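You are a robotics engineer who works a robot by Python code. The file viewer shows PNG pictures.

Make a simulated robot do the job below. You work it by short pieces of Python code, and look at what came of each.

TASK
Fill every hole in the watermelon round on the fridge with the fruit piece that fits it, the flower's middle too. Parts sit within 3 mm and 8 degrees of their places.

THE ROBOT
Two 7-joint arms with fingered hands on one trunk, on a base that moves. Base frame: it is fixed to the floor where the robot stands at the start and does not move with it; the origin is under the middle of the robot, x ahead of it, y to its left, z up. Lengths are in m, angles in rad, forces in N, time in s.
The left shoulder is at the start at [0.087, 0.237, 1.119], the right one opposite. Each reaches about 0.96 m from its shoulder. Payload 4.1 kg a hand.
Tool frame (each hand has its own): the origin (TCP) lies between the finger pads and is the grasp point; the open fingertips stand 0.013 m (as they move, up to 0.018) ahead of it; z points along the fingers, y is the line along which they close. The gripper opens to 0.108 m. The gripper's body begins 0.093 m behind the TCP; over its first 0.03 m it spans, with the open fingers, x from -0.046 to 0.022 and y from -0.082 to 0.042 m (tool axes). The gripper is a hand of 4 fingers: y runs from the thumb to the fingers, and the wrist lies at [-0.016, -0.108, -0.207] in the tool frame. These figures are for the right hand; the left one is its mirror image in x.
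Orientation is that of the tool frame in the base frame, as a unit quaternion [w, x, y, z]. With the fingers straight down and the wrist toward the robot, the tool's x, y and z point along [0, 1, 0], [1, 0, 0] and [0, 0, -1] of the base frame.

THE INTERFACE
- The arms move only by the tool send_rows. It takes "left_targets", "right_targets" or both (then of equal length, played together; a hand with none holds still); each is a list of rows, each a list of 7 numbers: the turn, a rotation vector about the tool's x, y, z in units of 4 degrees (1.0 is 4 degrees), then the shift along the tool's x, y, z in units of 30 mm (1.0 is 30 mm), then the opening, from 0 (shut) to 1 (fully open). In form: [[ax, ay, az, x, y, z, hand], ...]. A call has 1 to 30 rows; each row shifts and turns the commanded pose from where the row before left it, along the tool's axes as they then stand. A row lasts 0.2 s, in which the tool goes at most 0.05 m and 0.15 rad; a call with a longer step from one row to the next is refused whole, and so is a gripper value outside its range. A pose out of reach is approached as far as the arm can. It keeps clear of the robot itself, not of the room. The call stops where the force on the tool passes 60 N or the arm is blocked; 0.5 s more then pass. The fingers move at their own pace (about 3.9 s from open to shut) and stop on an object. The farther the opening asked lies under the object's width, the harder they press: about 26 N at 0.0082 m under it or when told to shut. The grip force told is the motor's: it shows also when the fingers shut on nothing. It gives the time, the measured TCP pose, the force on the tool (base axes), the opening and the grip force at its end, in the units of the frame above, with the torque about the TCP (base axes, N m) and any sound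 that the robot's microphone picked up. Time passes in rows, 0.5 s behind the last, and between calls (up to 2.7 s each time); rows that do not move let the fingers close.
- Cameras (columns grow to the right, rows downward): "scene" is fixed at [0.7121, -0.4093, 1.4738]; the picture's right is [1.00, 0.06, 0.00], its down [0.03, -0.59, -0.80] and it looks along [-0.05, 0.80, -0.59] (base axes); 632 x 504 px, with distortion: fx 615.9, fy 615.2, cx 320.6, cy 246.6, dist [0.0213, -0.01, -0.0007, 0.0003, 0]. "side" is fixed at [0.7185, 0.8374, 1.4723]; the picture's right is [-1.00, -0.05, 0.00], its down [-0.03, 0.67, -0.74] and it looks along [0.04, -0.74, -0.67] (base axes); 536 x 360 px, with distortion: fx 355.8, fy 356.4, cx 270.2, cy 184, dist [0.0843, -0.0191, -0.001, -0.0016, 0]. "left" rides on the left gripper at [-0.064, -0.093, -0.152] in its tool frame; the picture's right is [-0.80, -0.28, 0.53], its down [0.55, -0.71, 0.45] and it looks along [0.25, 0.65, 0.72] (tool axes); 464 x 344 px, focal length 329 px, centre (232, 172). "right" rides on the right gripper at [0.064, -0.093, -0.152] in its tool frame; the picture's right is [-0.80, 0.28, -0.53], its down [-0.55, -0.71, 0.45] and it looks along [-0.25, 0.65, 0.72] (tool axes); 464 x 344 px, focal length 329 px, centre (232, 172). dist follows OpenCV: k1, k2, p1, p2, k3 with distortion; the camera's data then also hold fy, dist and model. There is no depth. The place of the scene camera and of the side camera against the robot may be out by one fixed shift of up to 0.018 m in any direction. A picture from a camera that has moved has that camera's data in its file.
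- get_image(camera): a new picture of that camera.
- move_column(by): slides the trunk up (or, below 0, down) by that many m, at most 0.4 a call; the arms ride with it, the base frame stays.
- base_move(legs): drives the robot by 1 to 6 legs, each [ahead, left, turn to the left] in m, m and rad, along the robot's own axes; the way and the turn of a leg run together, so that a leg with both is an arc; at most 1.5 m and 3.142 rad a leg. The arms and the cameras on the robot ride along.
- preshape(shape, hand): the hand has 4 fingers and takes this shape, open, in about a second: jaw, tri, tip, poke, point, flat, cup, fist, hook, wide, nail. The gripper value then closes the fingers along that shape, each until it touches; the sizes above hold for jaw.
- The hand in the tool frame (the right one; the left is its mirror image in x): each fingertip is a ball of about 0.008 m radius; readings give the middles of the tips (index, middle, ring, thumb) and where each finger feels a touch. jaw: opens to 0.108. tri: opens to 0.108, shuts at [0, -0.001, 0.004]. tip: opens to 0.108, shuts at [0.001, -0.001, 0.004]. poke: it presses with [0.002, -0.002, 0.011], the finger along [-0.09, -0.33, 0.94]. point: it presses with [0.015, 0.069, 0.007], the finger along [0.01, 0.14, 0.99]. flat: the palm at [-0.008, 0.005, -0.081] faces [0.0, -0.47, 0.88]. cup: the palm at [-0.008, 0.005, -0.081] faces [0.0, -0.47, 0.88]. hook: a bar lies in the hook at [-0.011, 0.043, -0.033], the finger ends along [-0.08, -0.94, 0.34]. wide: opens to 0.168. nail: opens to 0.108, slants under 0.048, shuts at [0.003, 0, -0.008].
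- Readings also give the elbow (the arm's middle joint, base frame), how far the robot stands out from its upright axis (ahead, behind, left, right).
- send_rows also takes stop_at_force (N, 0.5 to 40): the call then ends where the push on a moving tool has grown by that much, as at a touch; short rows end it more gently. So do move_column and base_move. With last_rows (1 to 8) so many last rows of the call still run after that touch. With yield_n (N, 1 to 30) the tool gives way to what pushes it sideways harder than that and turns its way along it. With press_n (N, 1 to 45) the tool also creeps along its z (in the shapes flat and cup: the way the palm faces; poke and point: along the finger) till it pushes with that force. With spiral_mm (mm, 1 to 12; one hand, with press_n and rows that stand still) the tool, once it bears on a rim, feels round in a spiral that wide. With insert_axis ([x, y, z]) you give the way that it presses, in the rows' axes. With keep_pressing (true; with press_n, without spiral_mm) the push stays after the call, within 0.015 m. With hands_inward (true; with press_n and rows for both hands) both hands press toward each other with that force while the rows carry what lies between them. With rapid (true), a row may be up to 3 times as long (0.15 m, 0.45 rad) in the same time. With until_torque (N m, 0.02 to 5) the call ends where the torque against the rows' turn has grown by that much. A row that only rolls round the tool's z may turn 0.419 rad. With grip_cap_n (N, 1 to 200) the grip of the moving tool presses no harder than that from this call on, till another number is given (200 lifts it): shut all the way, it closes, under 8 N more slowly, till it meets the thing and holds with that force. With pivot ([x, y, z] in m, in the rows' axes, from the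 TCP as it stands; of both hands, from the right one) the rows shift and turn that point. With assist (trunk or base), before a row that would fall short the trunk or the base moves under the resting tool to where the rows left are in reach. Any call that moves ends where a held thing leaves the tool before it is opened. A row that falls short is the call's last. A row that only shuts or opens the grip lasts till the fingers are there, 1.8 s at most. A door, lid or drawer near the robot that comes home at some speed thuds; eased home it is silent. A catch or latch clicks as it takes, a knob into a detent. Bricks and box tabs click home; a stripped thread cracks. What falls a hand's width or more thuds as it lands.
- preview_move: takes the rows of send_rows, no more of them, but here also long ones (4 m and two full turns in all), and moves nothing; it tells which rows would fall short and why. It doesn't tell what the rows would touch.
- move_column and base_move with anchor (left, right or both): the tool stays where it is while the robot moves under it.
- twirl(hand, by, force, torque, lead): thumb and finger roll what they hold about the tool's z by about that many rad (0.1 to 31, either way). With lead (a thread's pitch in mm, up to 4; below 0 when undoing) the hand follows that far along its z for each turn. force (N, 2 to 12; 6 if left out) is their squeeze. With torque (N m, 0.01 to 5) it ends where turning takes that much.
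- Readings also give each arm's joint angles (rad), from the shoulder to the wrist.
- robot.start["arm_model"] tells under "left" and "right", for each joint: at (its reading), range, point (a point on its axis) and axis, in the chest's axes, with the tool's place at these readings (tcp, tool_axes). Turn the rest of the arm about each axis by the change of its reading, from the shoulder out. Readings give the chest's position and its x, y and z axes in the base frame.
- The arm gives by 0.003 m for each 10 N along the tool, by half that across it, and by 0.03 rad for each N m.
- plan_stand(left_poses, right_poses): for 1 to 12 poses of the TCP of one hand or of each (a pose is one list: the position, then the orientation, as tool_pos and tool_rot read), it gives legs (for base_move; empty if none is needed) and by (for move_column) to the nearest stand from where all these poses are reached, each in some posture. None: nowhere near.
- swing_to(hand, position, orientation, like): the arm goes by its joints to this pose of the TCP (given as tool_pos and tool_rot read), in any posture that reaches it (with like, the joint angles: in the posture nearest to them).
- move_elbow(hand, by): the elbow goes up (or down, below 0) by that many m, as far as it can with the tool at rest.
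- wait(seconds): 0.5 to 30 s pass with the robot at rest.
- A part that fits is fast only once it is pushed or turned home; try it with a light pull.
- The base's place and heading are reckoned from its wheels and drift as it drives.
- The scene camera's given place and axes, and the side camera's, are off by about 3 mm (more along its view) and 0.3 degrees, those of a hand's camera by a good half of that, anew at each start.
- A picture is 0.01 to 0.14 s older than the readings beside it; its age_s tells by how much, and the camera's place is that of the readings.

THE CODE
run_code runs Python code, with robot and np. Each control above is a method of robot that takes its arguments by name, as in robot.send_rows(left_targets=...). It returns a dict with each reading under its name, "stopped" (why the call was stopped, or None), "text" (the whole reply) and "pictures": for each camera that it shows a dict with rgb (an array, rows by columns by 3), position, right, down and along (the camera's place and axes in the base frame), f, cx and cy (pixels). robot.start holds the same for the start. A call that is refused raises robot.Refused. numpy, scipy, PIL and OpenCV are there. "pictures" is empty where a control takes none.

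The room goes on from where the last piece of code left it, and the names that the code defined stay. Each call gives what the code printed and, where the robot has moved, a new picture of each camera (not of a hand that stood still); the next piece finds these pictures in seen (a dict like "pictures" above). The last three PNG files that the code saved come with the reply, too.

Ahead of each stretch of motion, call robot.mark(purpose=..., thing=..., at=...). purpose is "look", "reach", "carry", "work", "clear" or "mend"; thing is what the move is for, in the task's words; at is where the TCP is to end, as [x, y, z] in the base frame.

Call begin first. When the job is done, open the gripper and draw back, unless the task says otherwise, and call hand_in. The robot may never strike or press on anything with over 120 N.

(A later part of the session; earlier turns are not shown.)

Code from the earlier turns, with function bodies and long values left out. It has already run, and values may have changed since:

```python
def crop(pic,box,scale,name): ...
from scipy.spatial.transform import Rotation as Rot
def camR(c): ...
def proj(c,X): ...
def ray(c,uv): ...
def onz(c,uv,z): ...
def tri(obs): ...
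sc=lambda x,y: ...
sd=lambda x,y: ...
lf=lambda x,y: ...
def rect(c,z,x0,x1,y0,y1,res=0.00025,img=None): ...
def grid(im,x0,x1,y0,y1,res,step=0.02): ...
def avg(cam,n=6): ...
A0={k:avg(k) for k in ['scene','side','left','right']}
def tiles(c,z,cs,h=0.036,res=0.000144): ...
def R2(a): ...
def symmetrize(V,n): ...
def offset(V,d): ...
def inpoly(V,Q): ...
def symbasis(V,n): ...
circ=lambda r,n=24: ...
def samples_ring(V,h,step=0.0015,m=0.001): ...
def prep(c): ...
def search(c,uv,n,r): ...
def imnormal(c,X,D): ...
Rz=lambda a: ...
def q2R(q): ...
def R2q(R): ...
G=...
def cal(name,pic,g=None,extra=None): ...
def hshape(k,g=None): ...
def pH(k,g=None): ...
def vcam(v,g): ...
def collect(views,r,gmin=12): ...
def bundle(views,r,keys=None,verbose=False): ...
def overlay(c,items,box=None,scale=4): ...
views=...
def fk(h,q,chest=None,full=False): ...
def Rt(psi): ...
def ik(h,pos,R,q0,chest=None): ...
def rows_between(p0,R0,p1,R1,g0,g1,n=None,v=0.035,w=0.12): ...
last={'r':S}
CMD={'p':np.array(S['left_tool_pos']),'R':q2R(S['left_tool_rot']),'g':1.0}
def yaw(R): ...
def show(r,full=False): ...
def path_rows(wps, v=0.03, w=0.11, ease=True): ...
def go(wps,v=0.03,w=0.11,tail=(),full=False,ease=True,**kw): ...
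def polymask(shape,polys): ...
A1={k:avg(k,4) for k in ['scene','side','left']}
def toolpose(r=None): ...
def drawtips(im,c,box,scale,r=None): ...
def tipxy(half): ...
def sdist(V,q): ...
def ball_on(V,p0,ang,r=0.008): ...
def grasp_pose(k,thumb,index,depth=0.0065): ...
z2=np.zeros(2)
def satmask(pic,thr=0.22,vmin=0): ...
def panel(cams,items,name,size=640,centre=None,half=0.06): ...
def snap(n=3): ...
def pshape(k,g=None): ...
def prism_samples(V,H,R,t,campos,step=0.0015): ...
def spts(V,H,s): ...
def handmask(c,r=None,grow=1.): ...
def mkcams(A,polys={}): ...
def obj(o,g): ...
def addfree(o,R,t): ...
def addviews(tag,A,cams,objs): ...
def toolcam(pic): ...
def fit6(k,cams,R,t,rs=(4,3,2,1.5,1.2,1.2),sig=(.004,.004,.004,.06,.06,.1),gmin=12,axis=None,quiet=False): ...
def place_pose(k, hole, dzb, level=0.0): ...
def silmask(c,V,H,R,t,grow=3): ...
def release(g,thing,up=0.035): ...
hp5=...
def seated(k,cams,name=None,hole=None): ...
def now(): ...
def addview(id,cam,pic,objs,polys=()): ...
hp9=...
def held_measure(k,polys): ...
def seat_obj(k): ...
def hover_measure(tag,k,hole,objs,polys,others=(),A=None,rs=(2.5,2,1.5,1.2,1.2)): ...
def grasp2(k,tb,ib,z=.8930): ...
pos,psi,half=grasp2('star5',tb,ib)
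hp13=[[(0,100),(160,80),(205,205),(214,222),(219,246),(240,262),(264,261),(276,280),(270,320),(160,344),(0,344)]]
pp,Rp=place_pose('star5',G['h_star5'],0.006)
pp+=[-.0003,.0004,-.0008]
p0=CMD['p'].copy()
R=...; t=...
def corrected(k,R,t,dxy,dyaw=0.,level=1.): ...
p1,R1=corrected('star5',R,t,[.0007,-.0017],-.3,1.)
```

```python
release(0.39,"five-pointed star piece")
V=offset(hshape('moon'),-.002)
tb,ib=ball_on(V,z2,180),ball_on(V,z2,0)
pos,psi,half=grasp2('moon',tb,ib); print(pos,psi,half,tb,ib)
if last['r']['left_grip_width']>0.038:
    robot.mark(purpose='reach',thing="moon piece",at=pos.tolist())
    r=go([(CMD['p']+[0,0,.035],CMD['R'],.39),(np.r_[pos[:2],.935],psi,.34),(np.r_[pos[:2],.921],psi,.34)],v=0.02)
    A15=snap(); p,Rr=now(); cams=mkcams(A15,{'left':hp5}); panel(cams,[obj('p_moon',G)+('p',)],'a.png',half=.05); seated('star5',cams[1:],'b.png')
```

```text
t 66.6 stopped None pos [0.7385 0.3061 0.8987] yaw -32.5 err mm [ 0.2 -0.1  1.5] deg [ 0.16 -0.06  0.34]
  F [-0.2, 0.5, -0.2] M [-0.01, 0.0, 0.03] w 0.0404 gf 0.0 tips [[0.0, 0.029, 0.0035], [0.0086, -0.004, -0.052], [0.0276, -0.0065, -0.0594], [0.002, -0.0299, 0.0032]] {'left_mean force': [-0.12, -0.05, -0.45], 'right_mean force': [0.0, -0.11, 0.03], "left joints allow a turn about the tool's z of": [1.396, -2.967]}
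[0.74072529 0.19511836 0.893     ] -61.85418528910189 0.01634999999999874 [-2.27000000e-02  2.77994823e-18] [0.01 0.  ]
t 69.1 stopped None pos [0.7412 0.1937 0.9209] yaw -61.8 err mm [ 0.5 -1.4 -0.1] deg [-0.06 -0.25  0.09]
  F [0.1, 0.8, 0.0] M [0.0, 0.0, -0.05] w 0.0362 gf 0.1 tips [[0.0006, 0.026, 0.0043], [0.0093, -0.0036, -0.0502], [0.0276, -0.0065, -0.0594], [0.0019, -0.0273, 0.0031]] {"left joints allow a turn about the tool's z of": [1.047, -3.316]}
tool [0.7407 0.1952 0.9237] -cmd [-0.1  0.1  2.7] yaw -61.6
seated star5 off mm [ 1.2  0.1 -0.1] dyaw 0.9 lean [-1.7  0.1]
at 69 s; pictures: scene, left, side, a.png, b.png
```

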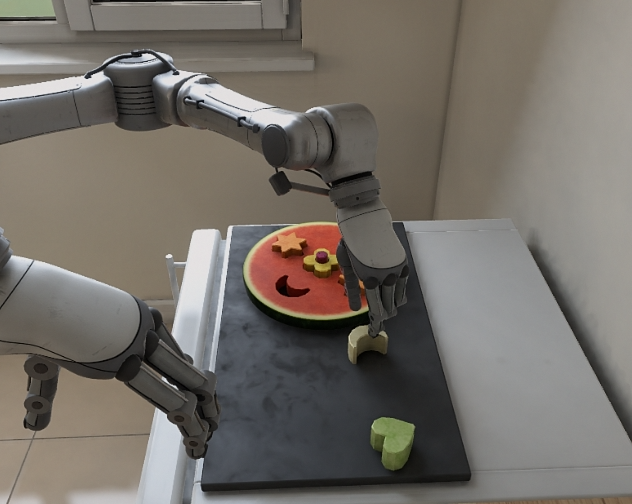

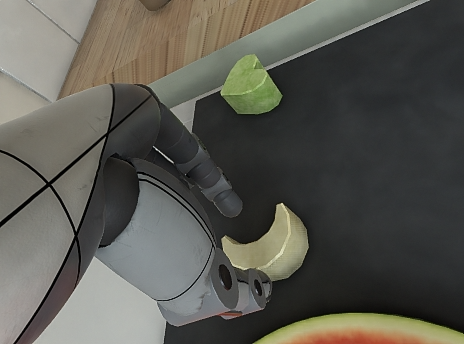

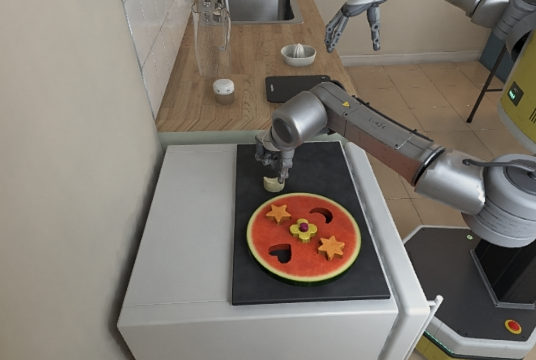

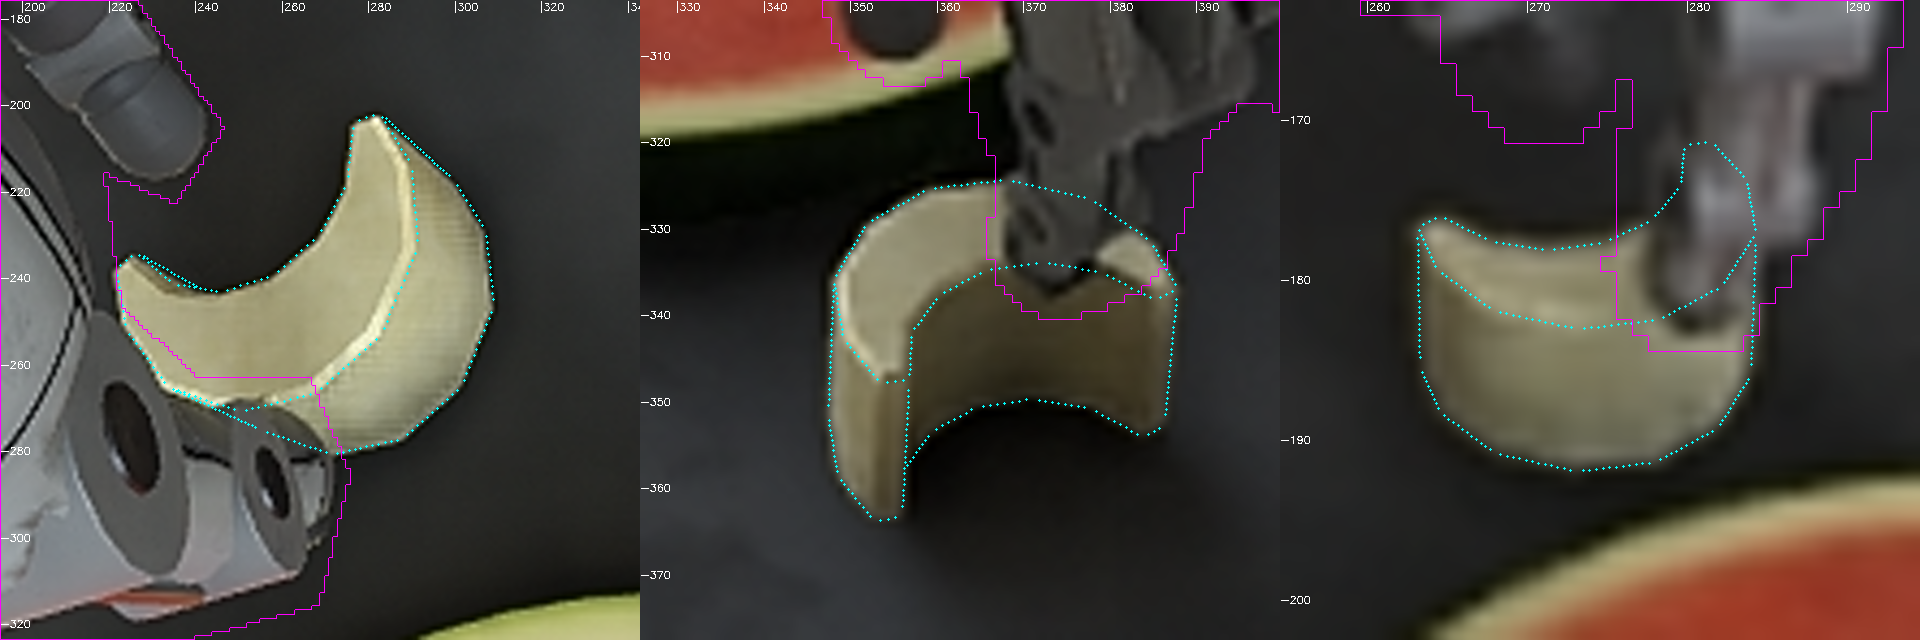

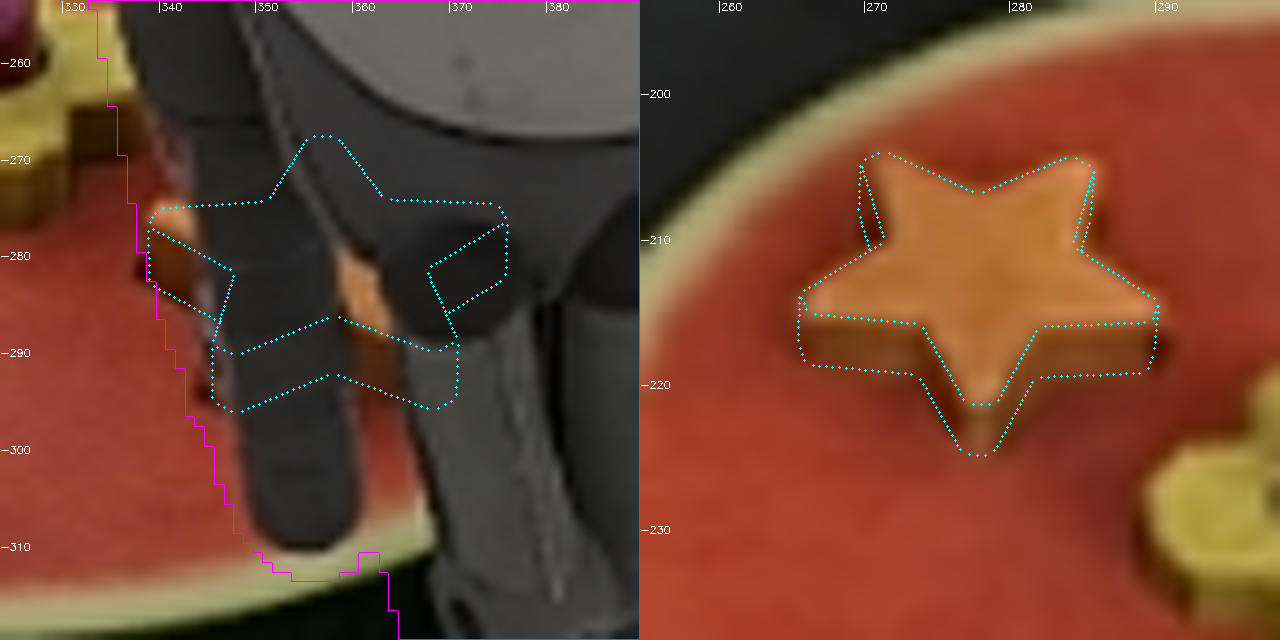

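```python
v=addview('l15','left',A15['left'],['p_moon','p_heart'],hp5)
for r_ in (2,1.5,1.2): bundle(views,r_)
pos,psi,half=grasp2('moon',tb,ib,z=.8922); print(pos,psi)
r=go([(pos,psi,0.31)],v=0.012,tail=[0.31,0,0],grip_cap_n=8)
hp16=[[(0,100),(160,80),(215,165),(248,205),(244,221),(216,222),(219,246),(240,252),(262,251),(274,270),(268,315),(160,344),(0,344)]]
A16=held_measure('moon',hp16)
```

```text
[0.74080936 0.19527323 0.8922    ] -61.88150838384582
t 71.9 stopped None pos [0.7409 0.1944 0.8936] yaw -61.6 err mm [ 0.1 -0.9  1.4] deg [ 0.03 -0.11  0.26]
  F [-0.4, 0.2, 0.7] M [-0.02, -0.03, 0.01] w 0.0146 gf 8.0 tips [[0.0, 0.0152, 0.0041], [0.0089, -0.0025, -0.0582], [0.0268, -0.0063, -0.0681], [-0.0004, -0.0151, 0.003]] {'left_mean force': [0.19, 0.04, 0.22], 'left_touch': [[0.0, 0.0092, 0.0038], None, None, [-0.0003, -0.0098, 0.003]], 'right_mean force': [-0.01, 0.13, 0.17], "left joints allow a turn about the tool's z of": [1.047, -3.316]}
tool [0.7413 0.195  0.8935] -cmd [ 0.5 -0.3  1.3] yaw -61.6
fit moon ['left', 'scene', 'side'] top [0.7432 0.1889 0.8955] bottom [0.7432 0.1888 0.8659] yaw -63.3 lean [-0.1  0.3] sq [-0.023 -0.002  0.001] res [(86, 0.16), (119, 0.19), (73, 0.18)] sd [0.1 0.2 0.2 0.5 0.3 0.5]
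in tool [-0.0012  0.0063 -0.002 ]
at 72 s; pictures: scene, left, side, a.png
```

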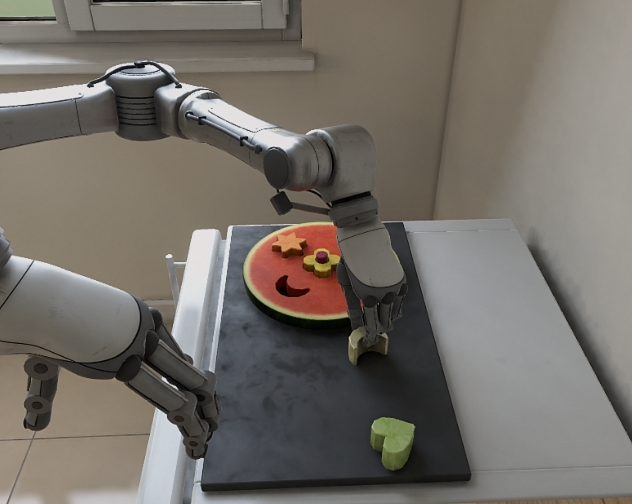

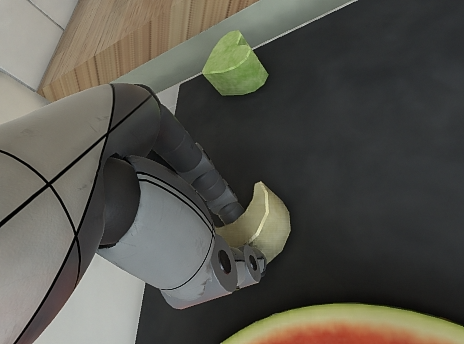

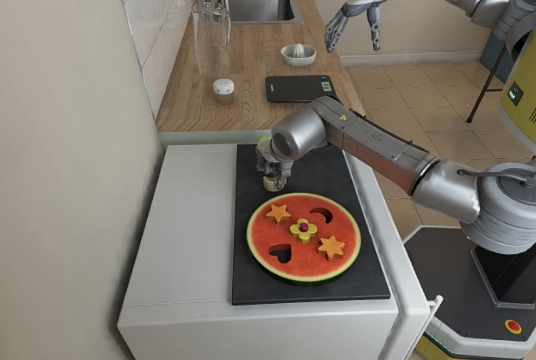

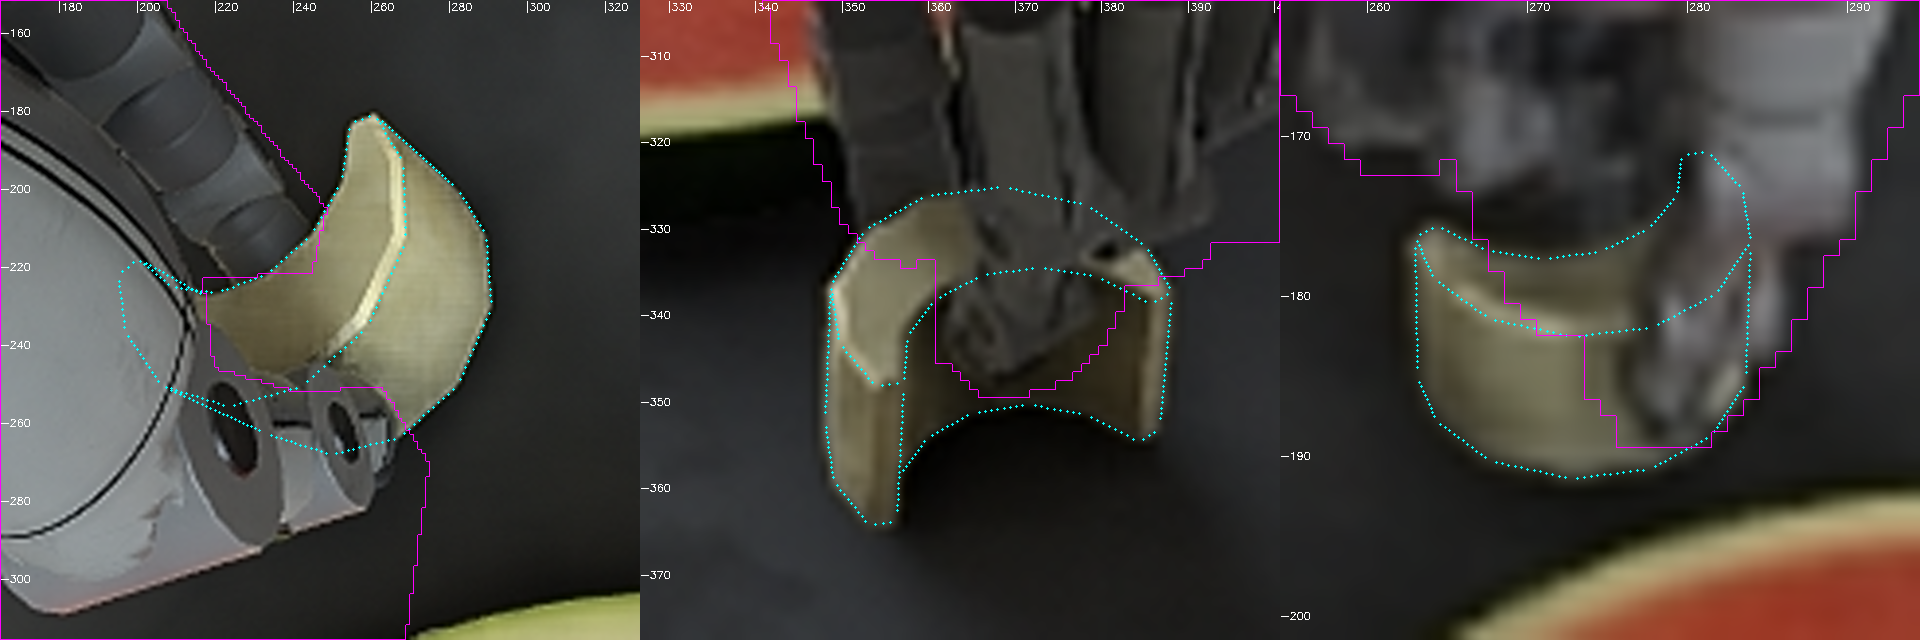

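```python
pp,Rp=place_pose('moon',G['h_moon'],0.0065); print(pp,yaw(Rp)); pp+=[0,.0003,-.0005]
robot.mark(purpose='carry',thing="moon piece",at=(pp-[0,0,.02]).tolist())
p0=CMD['p'].copy()
wps=[(p0+[0,0,.044],yaw(CMD['R'])+6,0),(np.r_[pp[:2],p0[2]+.044],yaw(Rp)-3,0),(pp,Rp,0)]
print(robot.preview_move(left_targets=path_rows(wps,.02)[0])['text'])
r=go(wps,v=0.02)
A17,cams,R,t=hover_measure('17','moon','h_moon',['h_moon'],hp16,[seat_obj('flower'),seat_obj('peg')])
```

```text
[0.62668699 0.2846335  0.91804047] 52.62820594534197
every row is in reach
left fingertips at the last pose, as now bent (base frame): [[0.635, 0.297, 0.914], [0.617, 0.288, 0.977], [0.6, 0.296, 0.986], [0.617, 0.273, 0.915]]
t 76.8 stopped None pos [0.6266 0.2841 0.9184] yaw 52.4 err mm [-0.1 -0.8  0.9] deg [-0.11  0.04 -0.19]
  F [0.1, 0.2, 0.1] M [-0.01, -0.03, 0.03] w 0.0135 gf 8.0 tips [[-0.0008, 0.0151, 0.0051], [0.0089, -0.0023, -0.0631], [0.0261, -0.003, -0.0712], [-0.0004, -0.0151, 0.003]] {'left_touch': [[-0.0007, 0.0104, 0.0035], None, None, [-0.0002, -0.0089, 0.0026]], "left joints allow a turn about the tool's z of": [4.887, -0.873]}
view corr [-0.0003  0.0002  0.      0.0002  0.0003 -0.0001] cam [-0.0008  0.0007 -0.0007  0.0023 -0.0038  0.0017] zm [0.88381004] tool-cmd [ 0.1 -0.7  0.9]
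fit moon ['scene', 'side'] top [0.631  0.2878 0.92  ] bottom [0.6307 0.2874 0.8903] yaw 50.8 lean [0.5 0.7] sq [-0.019  0.001  0.013] res [(71, 0.15), (90, 0.12)] sd [0.3 0.5 0.5 1.5 0.9 0.8]
fit moon ['left', 'scene', 'side'] top [0.6312 0.2887 0.9202] bottom [0.6308 0.2881 0.8906] yaw 50.6 lean [0.8 1.1] sq [-0.035  0.     0.011] res [(89, 0.12), (76, 0.45), (92, 0.11)] sd [0.2 0.3 0.4 0.6 0.4 0.6]
hole [0.6318 0.2889 0.8884] bottom-hole mm [-1.  -0.8  6.8] dyaw -0.3
held [-0.0008  0.0062 -0.0018]
at 77 s; pictures: scene, left, side, a.png
```

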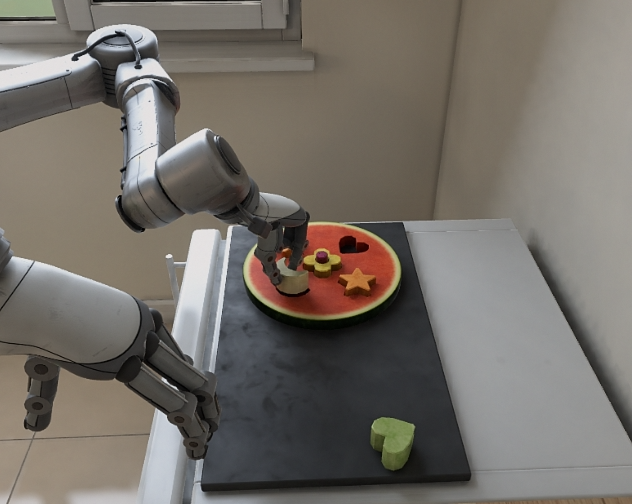

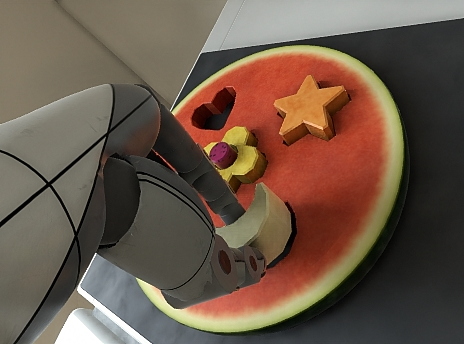

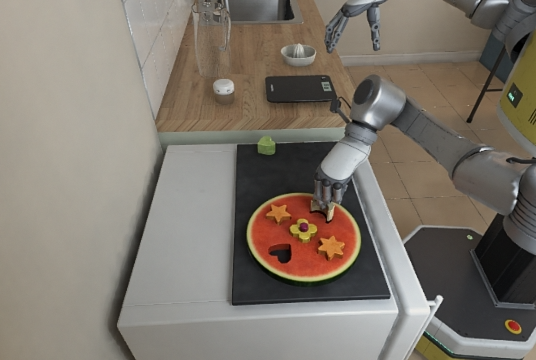

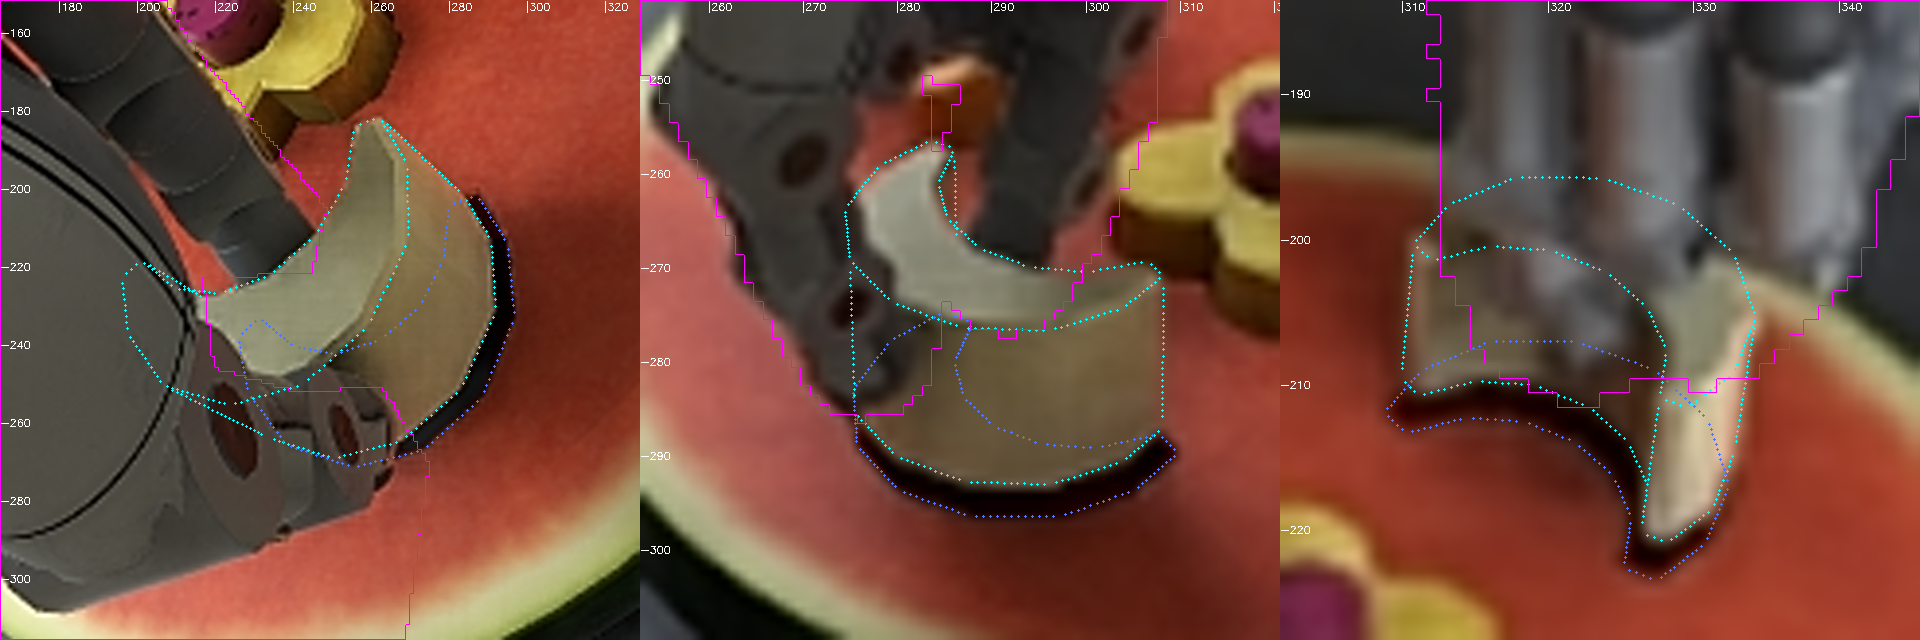

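```python
p1,R1=corrected('moon',R,t,[.0010,.0010],.2,.7)
r=go([(p1-[0,0,.002],R1,0),(p1-[0,0,.0205],R1,0)],v=0.002,w=0.02,stop_at_force=2.5)
now()
```

```text
t 79.7 stopped None pos [0.6273 0.2863 0.8985] yaw 52.9 err mm [-0.1  0.7  1.5] deg [ 0.09 -0.12  0.08]
  F [-1.0, 0.4, -1.5] M [-0.02, 0.02, -0.02] w 0.0136 gf 8.1 tips [[-0.0008, 0.0151, 0.0051], [0.0089, -0.0023, -0.0631], [0.0261, -0.003, -0.0712], [-0.0004, -0.0151, 0.003]] {'left_touch': [[-0.0006, 0.0104, 0.0041], None, None, [0.0009, -0.009, 0.0034]], "left joints allow a turn about the tool's z of": [4.887, -0.873]}
tool [0.6275 0.2858 0.8976] -cmd [0.1 0.2 0.6] yaw 52.9
at 80 s; pictures: scene, left, side
```

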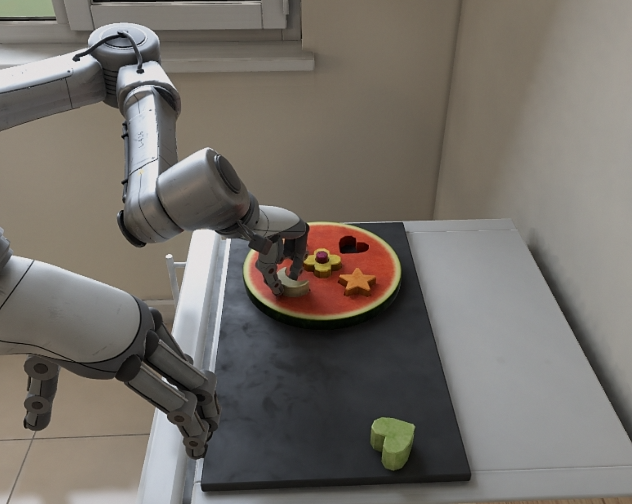

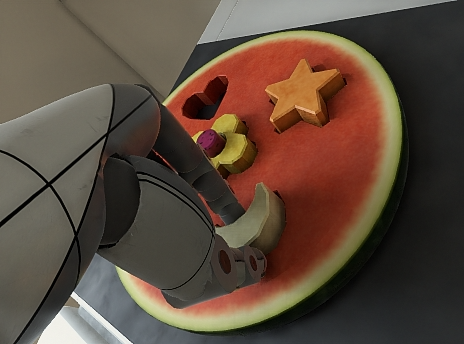

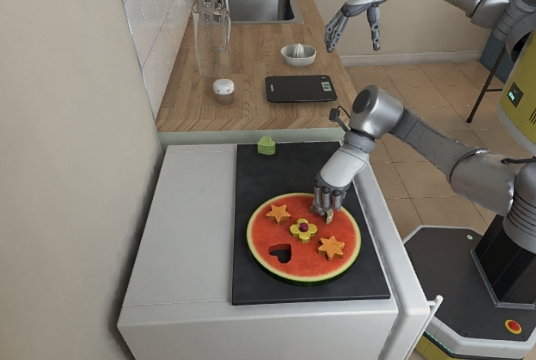

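```python
V=offset(hshape('heart'),-.002); print((pshape('heart')*1e3).round(1).tolist())
o=.003*np.array([.707,-.707]); tb,ib=ball_on(V,o,225),ball_on(V,o,45)
pos,psi,half=grasp2('heart',tb,ib,z=.8922); print(pos,psi,half)
c=cal('side',A0['side']); cr=cal('right',A0['right'])
print('shaker top',tri([(c,(223,84)),(cr,(269,92))]),'jug foot',onz(c,[(215,72)],.9),'counter edge',onz(c,[(200,131),(330,128)],.9))
q=np.array(last['r']['left_joint angles']); pa=CMD['p']+[0,0,.04]
pr=np.array(last['r']['right_tool_pos']);Rrt=q2R(last['r']['right_tool_rot']); rh=np.array([[.009,.061,.004],[.015,.065,-.03],[.015,.03,-.08],[.064,-.093,-.152]])@Rrt.T+pr
for s in np.linspace(.25,1,4):
    q,e=ik('left',pa+(pos+[0,0,.04]-pa)*s,Rt(53+(psi-53)*s),q); pts=fk('left',q,None,True)[2]; seg=pts[3]+np.linspace(0,1,30)[:,None]*(pts[5]-pts[3])
    print(s,q.round(2),round(e,4),'wrist',pts[5].round(2),'axis distance to right hand',np.linalg.norm(seg[:,None]-rh[None],axis=2).min().round(3))
wps=[(pa,CMD['R'],.3),(np.r_[pos[:2],.94],psi,.58),(np.r_[pos[:2],.921],psi,.58)]
rows,(pe,Re,_)=path_rows(wps,.024); print(len(rows))
pl=np.r_[G['h_heart'][:2],.94]; psl=psi+np.degrees(G['h_heart'][2]-G['p_heart'][2]); print(psl)
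print(robot.preview_move(left_targets=rows_between(CMD['p'],CMD['R'],pos,Rt(psi),.3,.3,8)+rows_between(pos,Rt(psi),pl,Rt(psl),.3,.3,20)+rows_between(pl,Rt(psl),pl-[0,0,.043],Rt(psl),.3,.3,2))['text'])
```

```text
[[-19.1, -9.0], [-19.0, -17.9], [-12.2, -24.4], [-2.2, -25.2], [9.4, -18.8], [26.1, -2.0], [26.1, 2.0], [9.4, 18.8], [-2.2, 25.2], [-12.2, 24.4], [-19.0, 17.9], [-19.1, 9.0], [-11.2, 0.0]]
[0.7771504  0.03278406 0.8922    ] 75.39781669946721 0.02944999999999912
shaker top (array([ 0.91477619, -0.15571129,  0.95907575]), [array([0.6, 1.1]), array([ 1.9, -1.2])]) jug foot [[ 0.98153842 -0.36629338  0.9       ]] counter edge [[ 0.96376051  0.00475145  0.9       ]
 [ 0.59497067 -0.0298361   0.9       ]]
0.25 [ 1.42  0.91 -1.34  1.93  1.11 -1.9   2.27] 0.0 wrist [0.59 0.14 1.14] axis distance to right hand 0.235
0.5 [ 1.48  0.7  -1.35  1.68  1.14 -1.94  2.32] 0.0 wrist [0.64 0.07 1.14] axis distance to right hand 0.167
0.75 [ 1.55  0.47 -1.37  1.34  1.16 -1.94  2.32] 0.0 wrist [0.69 0.   1.14] axis distance to right hand 0.12
1.0 [ 1.63  0.16 -1.43  0.79  1.19 -1.87  2.19] 0.0 wrist [ 0.73 -0.07  1.14] axis distance to right hand 0.096
17
-81.00078050443592
every row is in reach
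left fingertips at the last pose, as now bent (base frame): [[0.723, 0.386, 0.893], [0.731, 0.404, 0.961], [0.748, 0.409, 0.969], [0.72, 0.416, 0.895]]
at 80 s; pictures: scene, side
```

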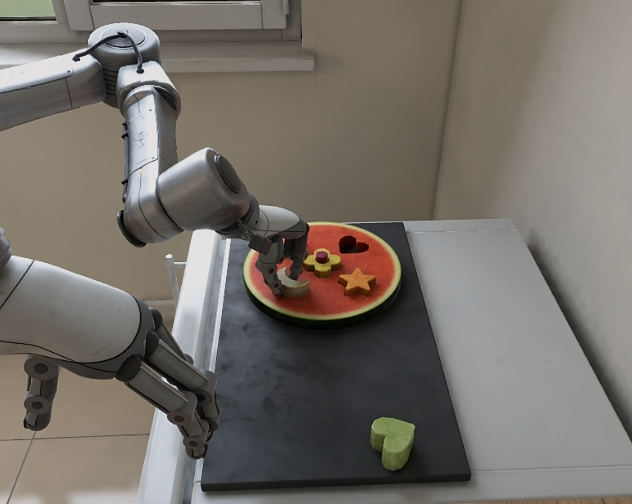

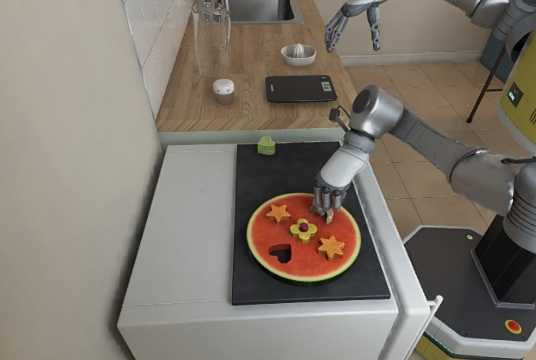

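```python
for z in (.84,.86,.88,.9): print(z,onz(c,[(200,131),(330,128)],z).round(3).tolist(),onz(cr,[(225,18),(150,185)],z).round(3).tolist(),onz(cal('left',A1['left']),[(180,43),(460,60)],z).round(3).tolist())
release(0.28,"moon piece")
if last['r']['left_grip_width']>0.026:
    rows,_=path_rows(wps,.024); n=len(rows); ww=np.r_[.4,.8,np.ones(7),.8,.4,np.zeros(n-11)]; ww/=ww.sum()
    d=Rrt.T@np.array([-.04,-.08,0])/.03
    rr=[[0.,0.,0.]+[float(x) for x in d*w_]+[1.] for w_ in ww]
    pv=robot.preview_move(left_targets=rows,right_targets=rr)['text']; print(pv)
    if 'every row is in reach' in pv:
        robot.mark(purpose='reach',thing="heart piece",at=pos.tolist())
        r=go(wps,v=0.024,right_targets=rr); print(r['left_joint angles'],r['right_tool_pos'],r['chest position'])
        A18=snap(); p,Rr=now(); cams=mkcams(A18,{'left':hp9}); panel(cams,[obj('p_heart',G)+('p',)],'a.png',half=.05)
```

```text
0.84 [[0.989, -0.083, 0.84], [0.582, -0.121, 0.84]] [[1.222, -0.025, 0.84], [0.717, -0.079, 0.84]] [[1.186, -0.036, 0.84], [0.778, -0.104, 0.84]]
0.86 [[0.981, -0.054, 0.86], [0.586, -0.091, 0.86]] [[1.185, -0.026, 0.86], [0.705, -0.078, 0.86]] [[1.144, -0.026, 0.86], [0.769, -0.089, 0.86]]
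0.88 [[0.972, -0.025, 0.88], [0.591, -0.06, 0.88]] [[1.148, -0.027, 0.88], [0.692, -0.076, 0.88]] [[1.102, -0.016, 0.88], [0.759, -0.073, 0.88]]
0.9 [[0.964, 0.005, 0.9], [0.595, -0.03, 0.9]] [[1.111, -0.028, 0.9], [0.679, -0.074, 0.9]] [[1.06, -0.006, 0.9], [0.749, -0.058, 0.9]]
t 81.2 stopped None pos [0.6272 0.2863 0.8987] yaw 52.9 err mm [-0.2  0.7  1.7] deg [ 0.09 -0.12  0.08]
  F [0.6, -0.5, 0.1] M [-0.01, 0.02, 0.02] w 0.0283 gf 0.0 tips [[-0.0009, 0.0233, 0.0048], [0.0083, -0.0052, -0.0518], [0.0265, -0.0076, -0.0606], [0.0013, -0.0238, 0.0034]] {'left_mean force': [0.05, -0.33, -0.06], 'right_mean force': [-0.12, 0.09, -0.14], "left joints allow a turn about the tool's z of": [4.887, -0.873]}
every row is in reach
left fingertips at the last pose, as now bent (base frame): [[0.783, 0.056, 0.917], [0.767, 0.032, 0.974], [0.749, 0.033, 0.982], [0.769, 0.011, 0.919]]
right fingertips at the last pose, as now bent (base frame): [[0.571, -0.182, 1.095], [0.572, -0.201, 1.095], [0.572, -0.219, 1.099], [0.449, -0.198, 1.097]]
t 85.8 stopped None pos [0.7772 0.0328 0.9218] yaw 75.3 err mm [0.  0.  0.8] deg [ 0.31 -0.27 -0.1 ]
  F [-0.6, 0.4, 0.6] M [-0.03, 0.02, 0.01] w 0.0648 gf 0.1 tips [[0.0003, 0.0374, 0.0041], [0.0101, -0.0034, -0.051], [0.0265, -0.0076, -0.0606], [0.0046, -0.0391, 0.0032]] {"left joints allow a turn about the tool's z of": [2.967, -0.175], "right joints allow a turn about the tool's z of": [5.585, -0.698]}
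[1.702, 0.216, -1.597, 0.894, 1.37, -1.799, 2.274] [0.5109, -0.1916, 1.0993] [0.0049, -0.001, 1.1062]
tool [0.7777 0.032  0.9228] -cmd [ 0.5 -0.8  1.8] yaw 75.2
at 86 s; pictures: scene, right, left, side, a.png
```

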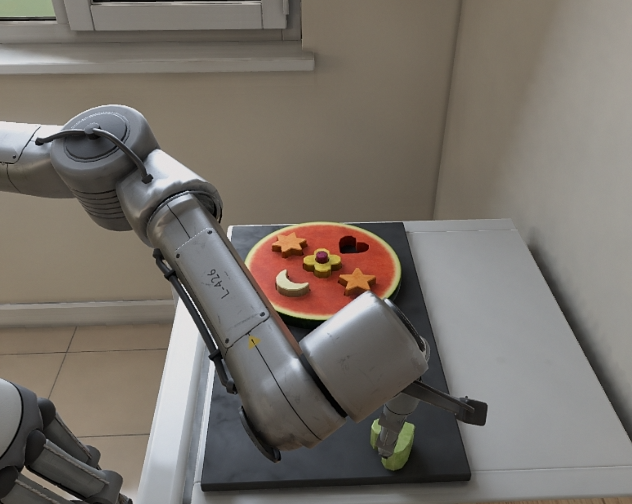

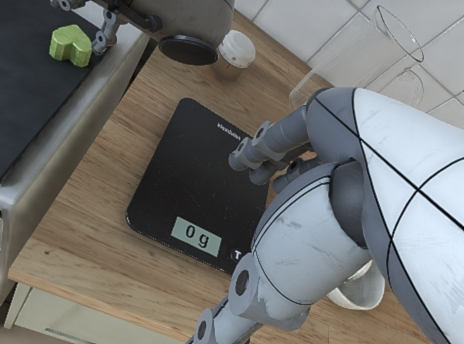

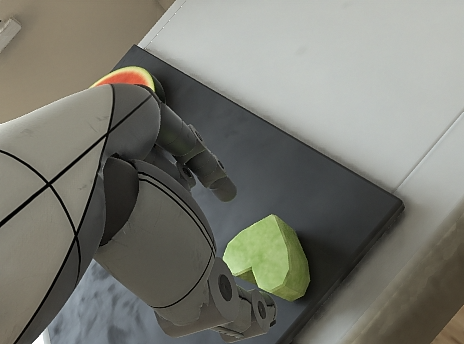

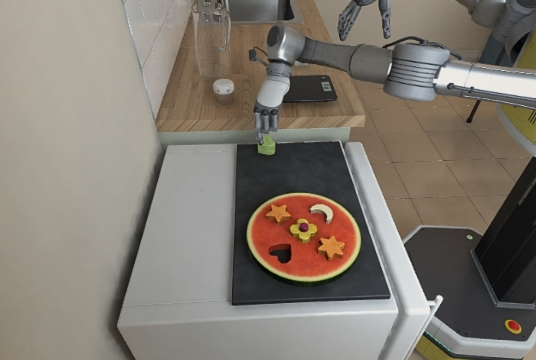

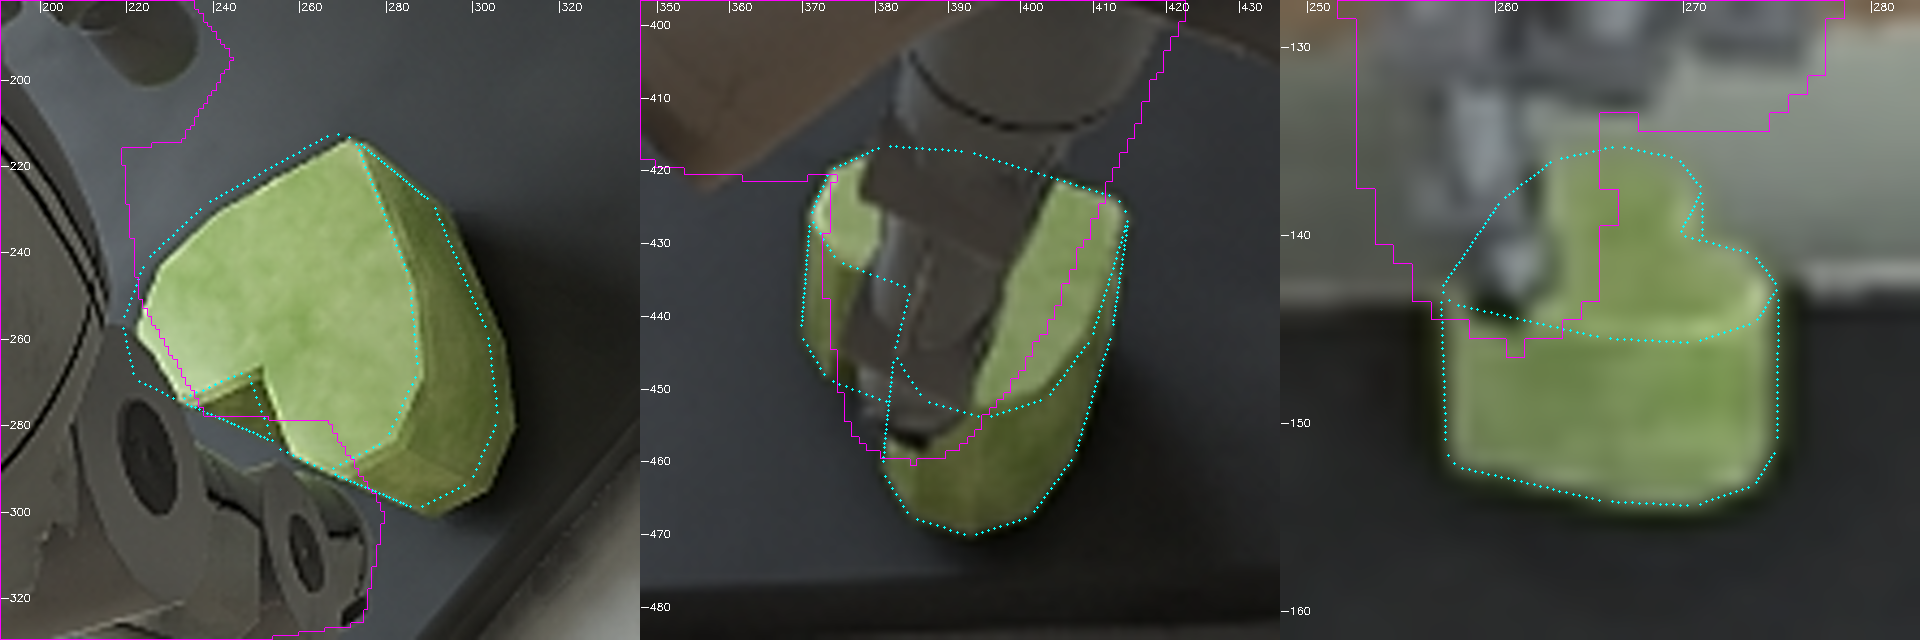

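```python
v=addview('l18','left',A18['left'],['p_heart'],hp9)
for r_ in (5,4,2,1.5,1.2): bundle(views,r_)
print({k:G[k].round(4) for k in ('v_l18','cam_left','p_heart','zb','zm')})
def toolvis(v):
    pic=v['pic'];e=G['v_'+v['id']];Rc=camR(pic);c=dict(pic);c['position']=pic['position']+e[:3]@Rc;c['right'],c['down'],c['along']=Rot.from_rotvec(e[3:]).as_matrix()@Rc;return toolcam(c)
pv_,Rv=toolvis(v); print('tool by sight',pv_,(pv_-CMD['p'])*1e3,yaw(Rv))
pos,psi,half=grasp2('heart',tb,ib,z=.8932); print(pos,psi)
cams=mkcams(A18,{'left':hp9}); cams[0]=('left',vcam(v,G),cams[0][2]); panel(cams,[obj('p_heart',G)+('p',)],'a.png',half=.05)
cf=[(n,c,None) for n,c,m in cams[1:]]
for k in ('flower','star6','star5','moon'): seated(k,cf,'b.png')
```

```text
{'v_l18': array([-0.0009, -0.0003,  0.0009, -0.0005,  0.001 , -0.0001]), 'cam_left': array([-0.0008,  0.0006, -0.0003,  0.0019, -0.0038,  0.0016]), 'p_heart': array([0.7756, 0.0348, 0.4767]), 'zb': array([0.8649]), 'zm': array([0.8833])}
tool by sight [0.77711626 0.03331212 0.92291623] [-0.03414099  0.52806181  1.9162341 ] 75.21044682442535
[0.77783399 0.03216791 0.8932    ] 75.37592942506711
seated flower off mm [ 0.3  0.7 -0.2] dyaw -0.1 lean [-0.  -0.9]
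seated star6 off mm [-1.1 -0.2 -0.1] dyaw -0.1 lean [-0.5  0.3]
seated star5 off mm [0.8 0.2 0.1] dyaw -0.1 lean [-0.7 -0.1]
seated moon off mm [ 0.   0.6 -0. ] dyaw 0.4 lean [-0.7 -0.2]
at 86 s; pictures: a.png, b.png
```

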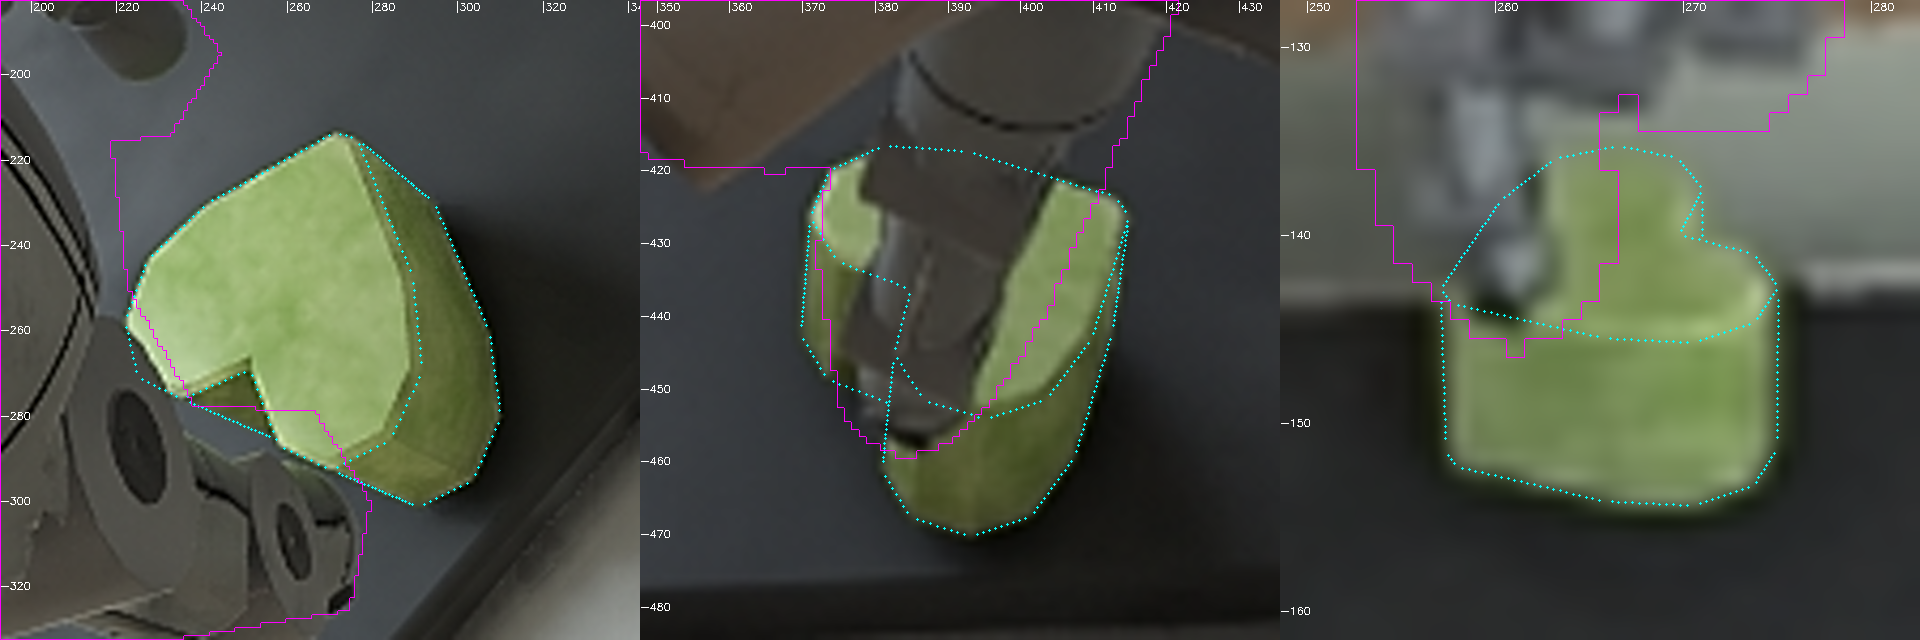

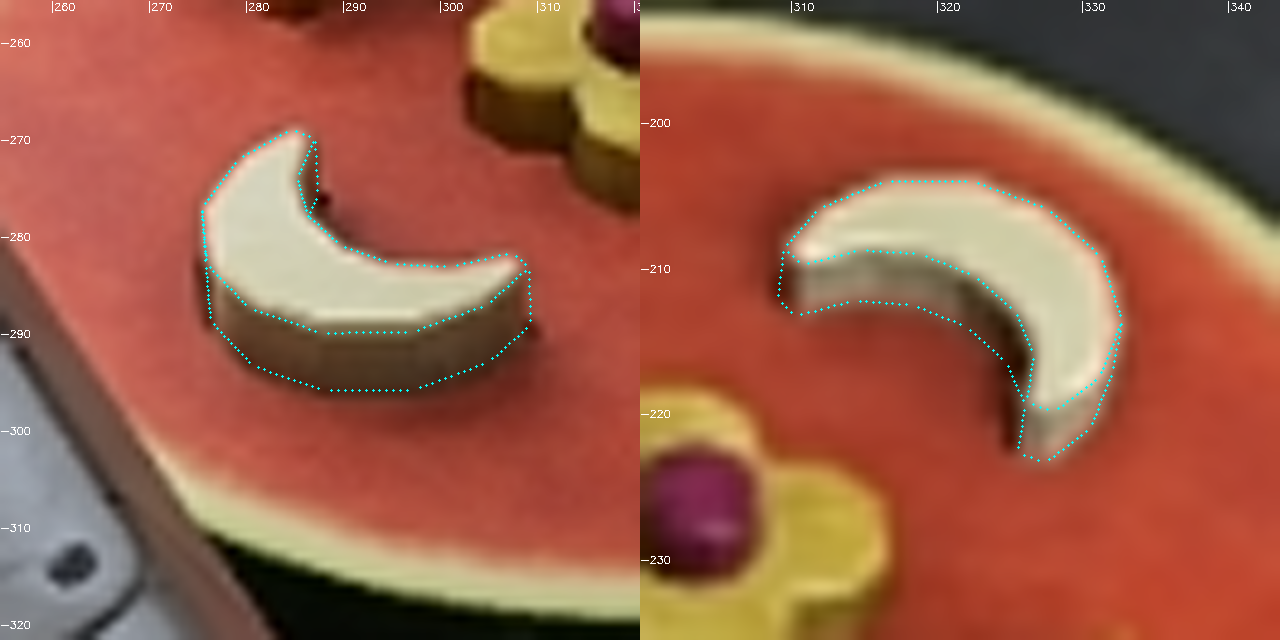

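```python
r=go([(np.array([.7773,.0319,.8912]),psi,0.55)],v=0.012,tail=[0.55,0,0],grip_cap_n=9)
hp19=[[(0,100),(160,80),(205,205),(214,222),(219,248),(238,270),(264,269),(278,288),(272,322),(160,344),(0,344)]]
A19=held_measure('heart',hp19)
```

```text
t 88.7 stopped None pos [0.7768 0.0331 0.8921] yaw 75.3 err mm [-0.5  1.2  0.9] deg [ 0.21 -0.14 -0.08]
  F [-0.2, 0.2, 0.2] M [-0.03, 0.02, -0.02] w 0.039 gf 8.8 tips [[-0.0008, 0.0248, 0.0037], [0.0091, -0.0039, -0.0587], [0.0274, -0.0073, -0.0668], [0.0022, -0.0315, 0.0029]] {'left_mean force': [0.07, 0.02, 0.03], 'left_touch': [[-0.0003, 0.02, 0.0032], None, None, [0.0029, -0.025, 0.0035]], 'right_mean force': [0.0, 0.06, -0.03], "left joints allow a turn about the tool's z of": [2.967, -0.175]}
tool [0.7773 0.0321 0.8928] -cmd [-0.   0.2  1.6] yaw 75.2
fit heart ['left', 'scene', 'side'] top [0.7759 0.0339 0.8946] bottom [0.7759 0.0338 0.8649] yaw 27.1 lean [-0.   0.2] sq [-0.023 -0.009  0.006] res [(82, 0.13), (65, 0.17), (69, 0.1)] sd [0.2 0.3 0.4 0.9 0.5 0.4]
in tool [ 0.0018  0.0014 -0.0017]
at 89 s; pictures: scene, left, side, a.png
```

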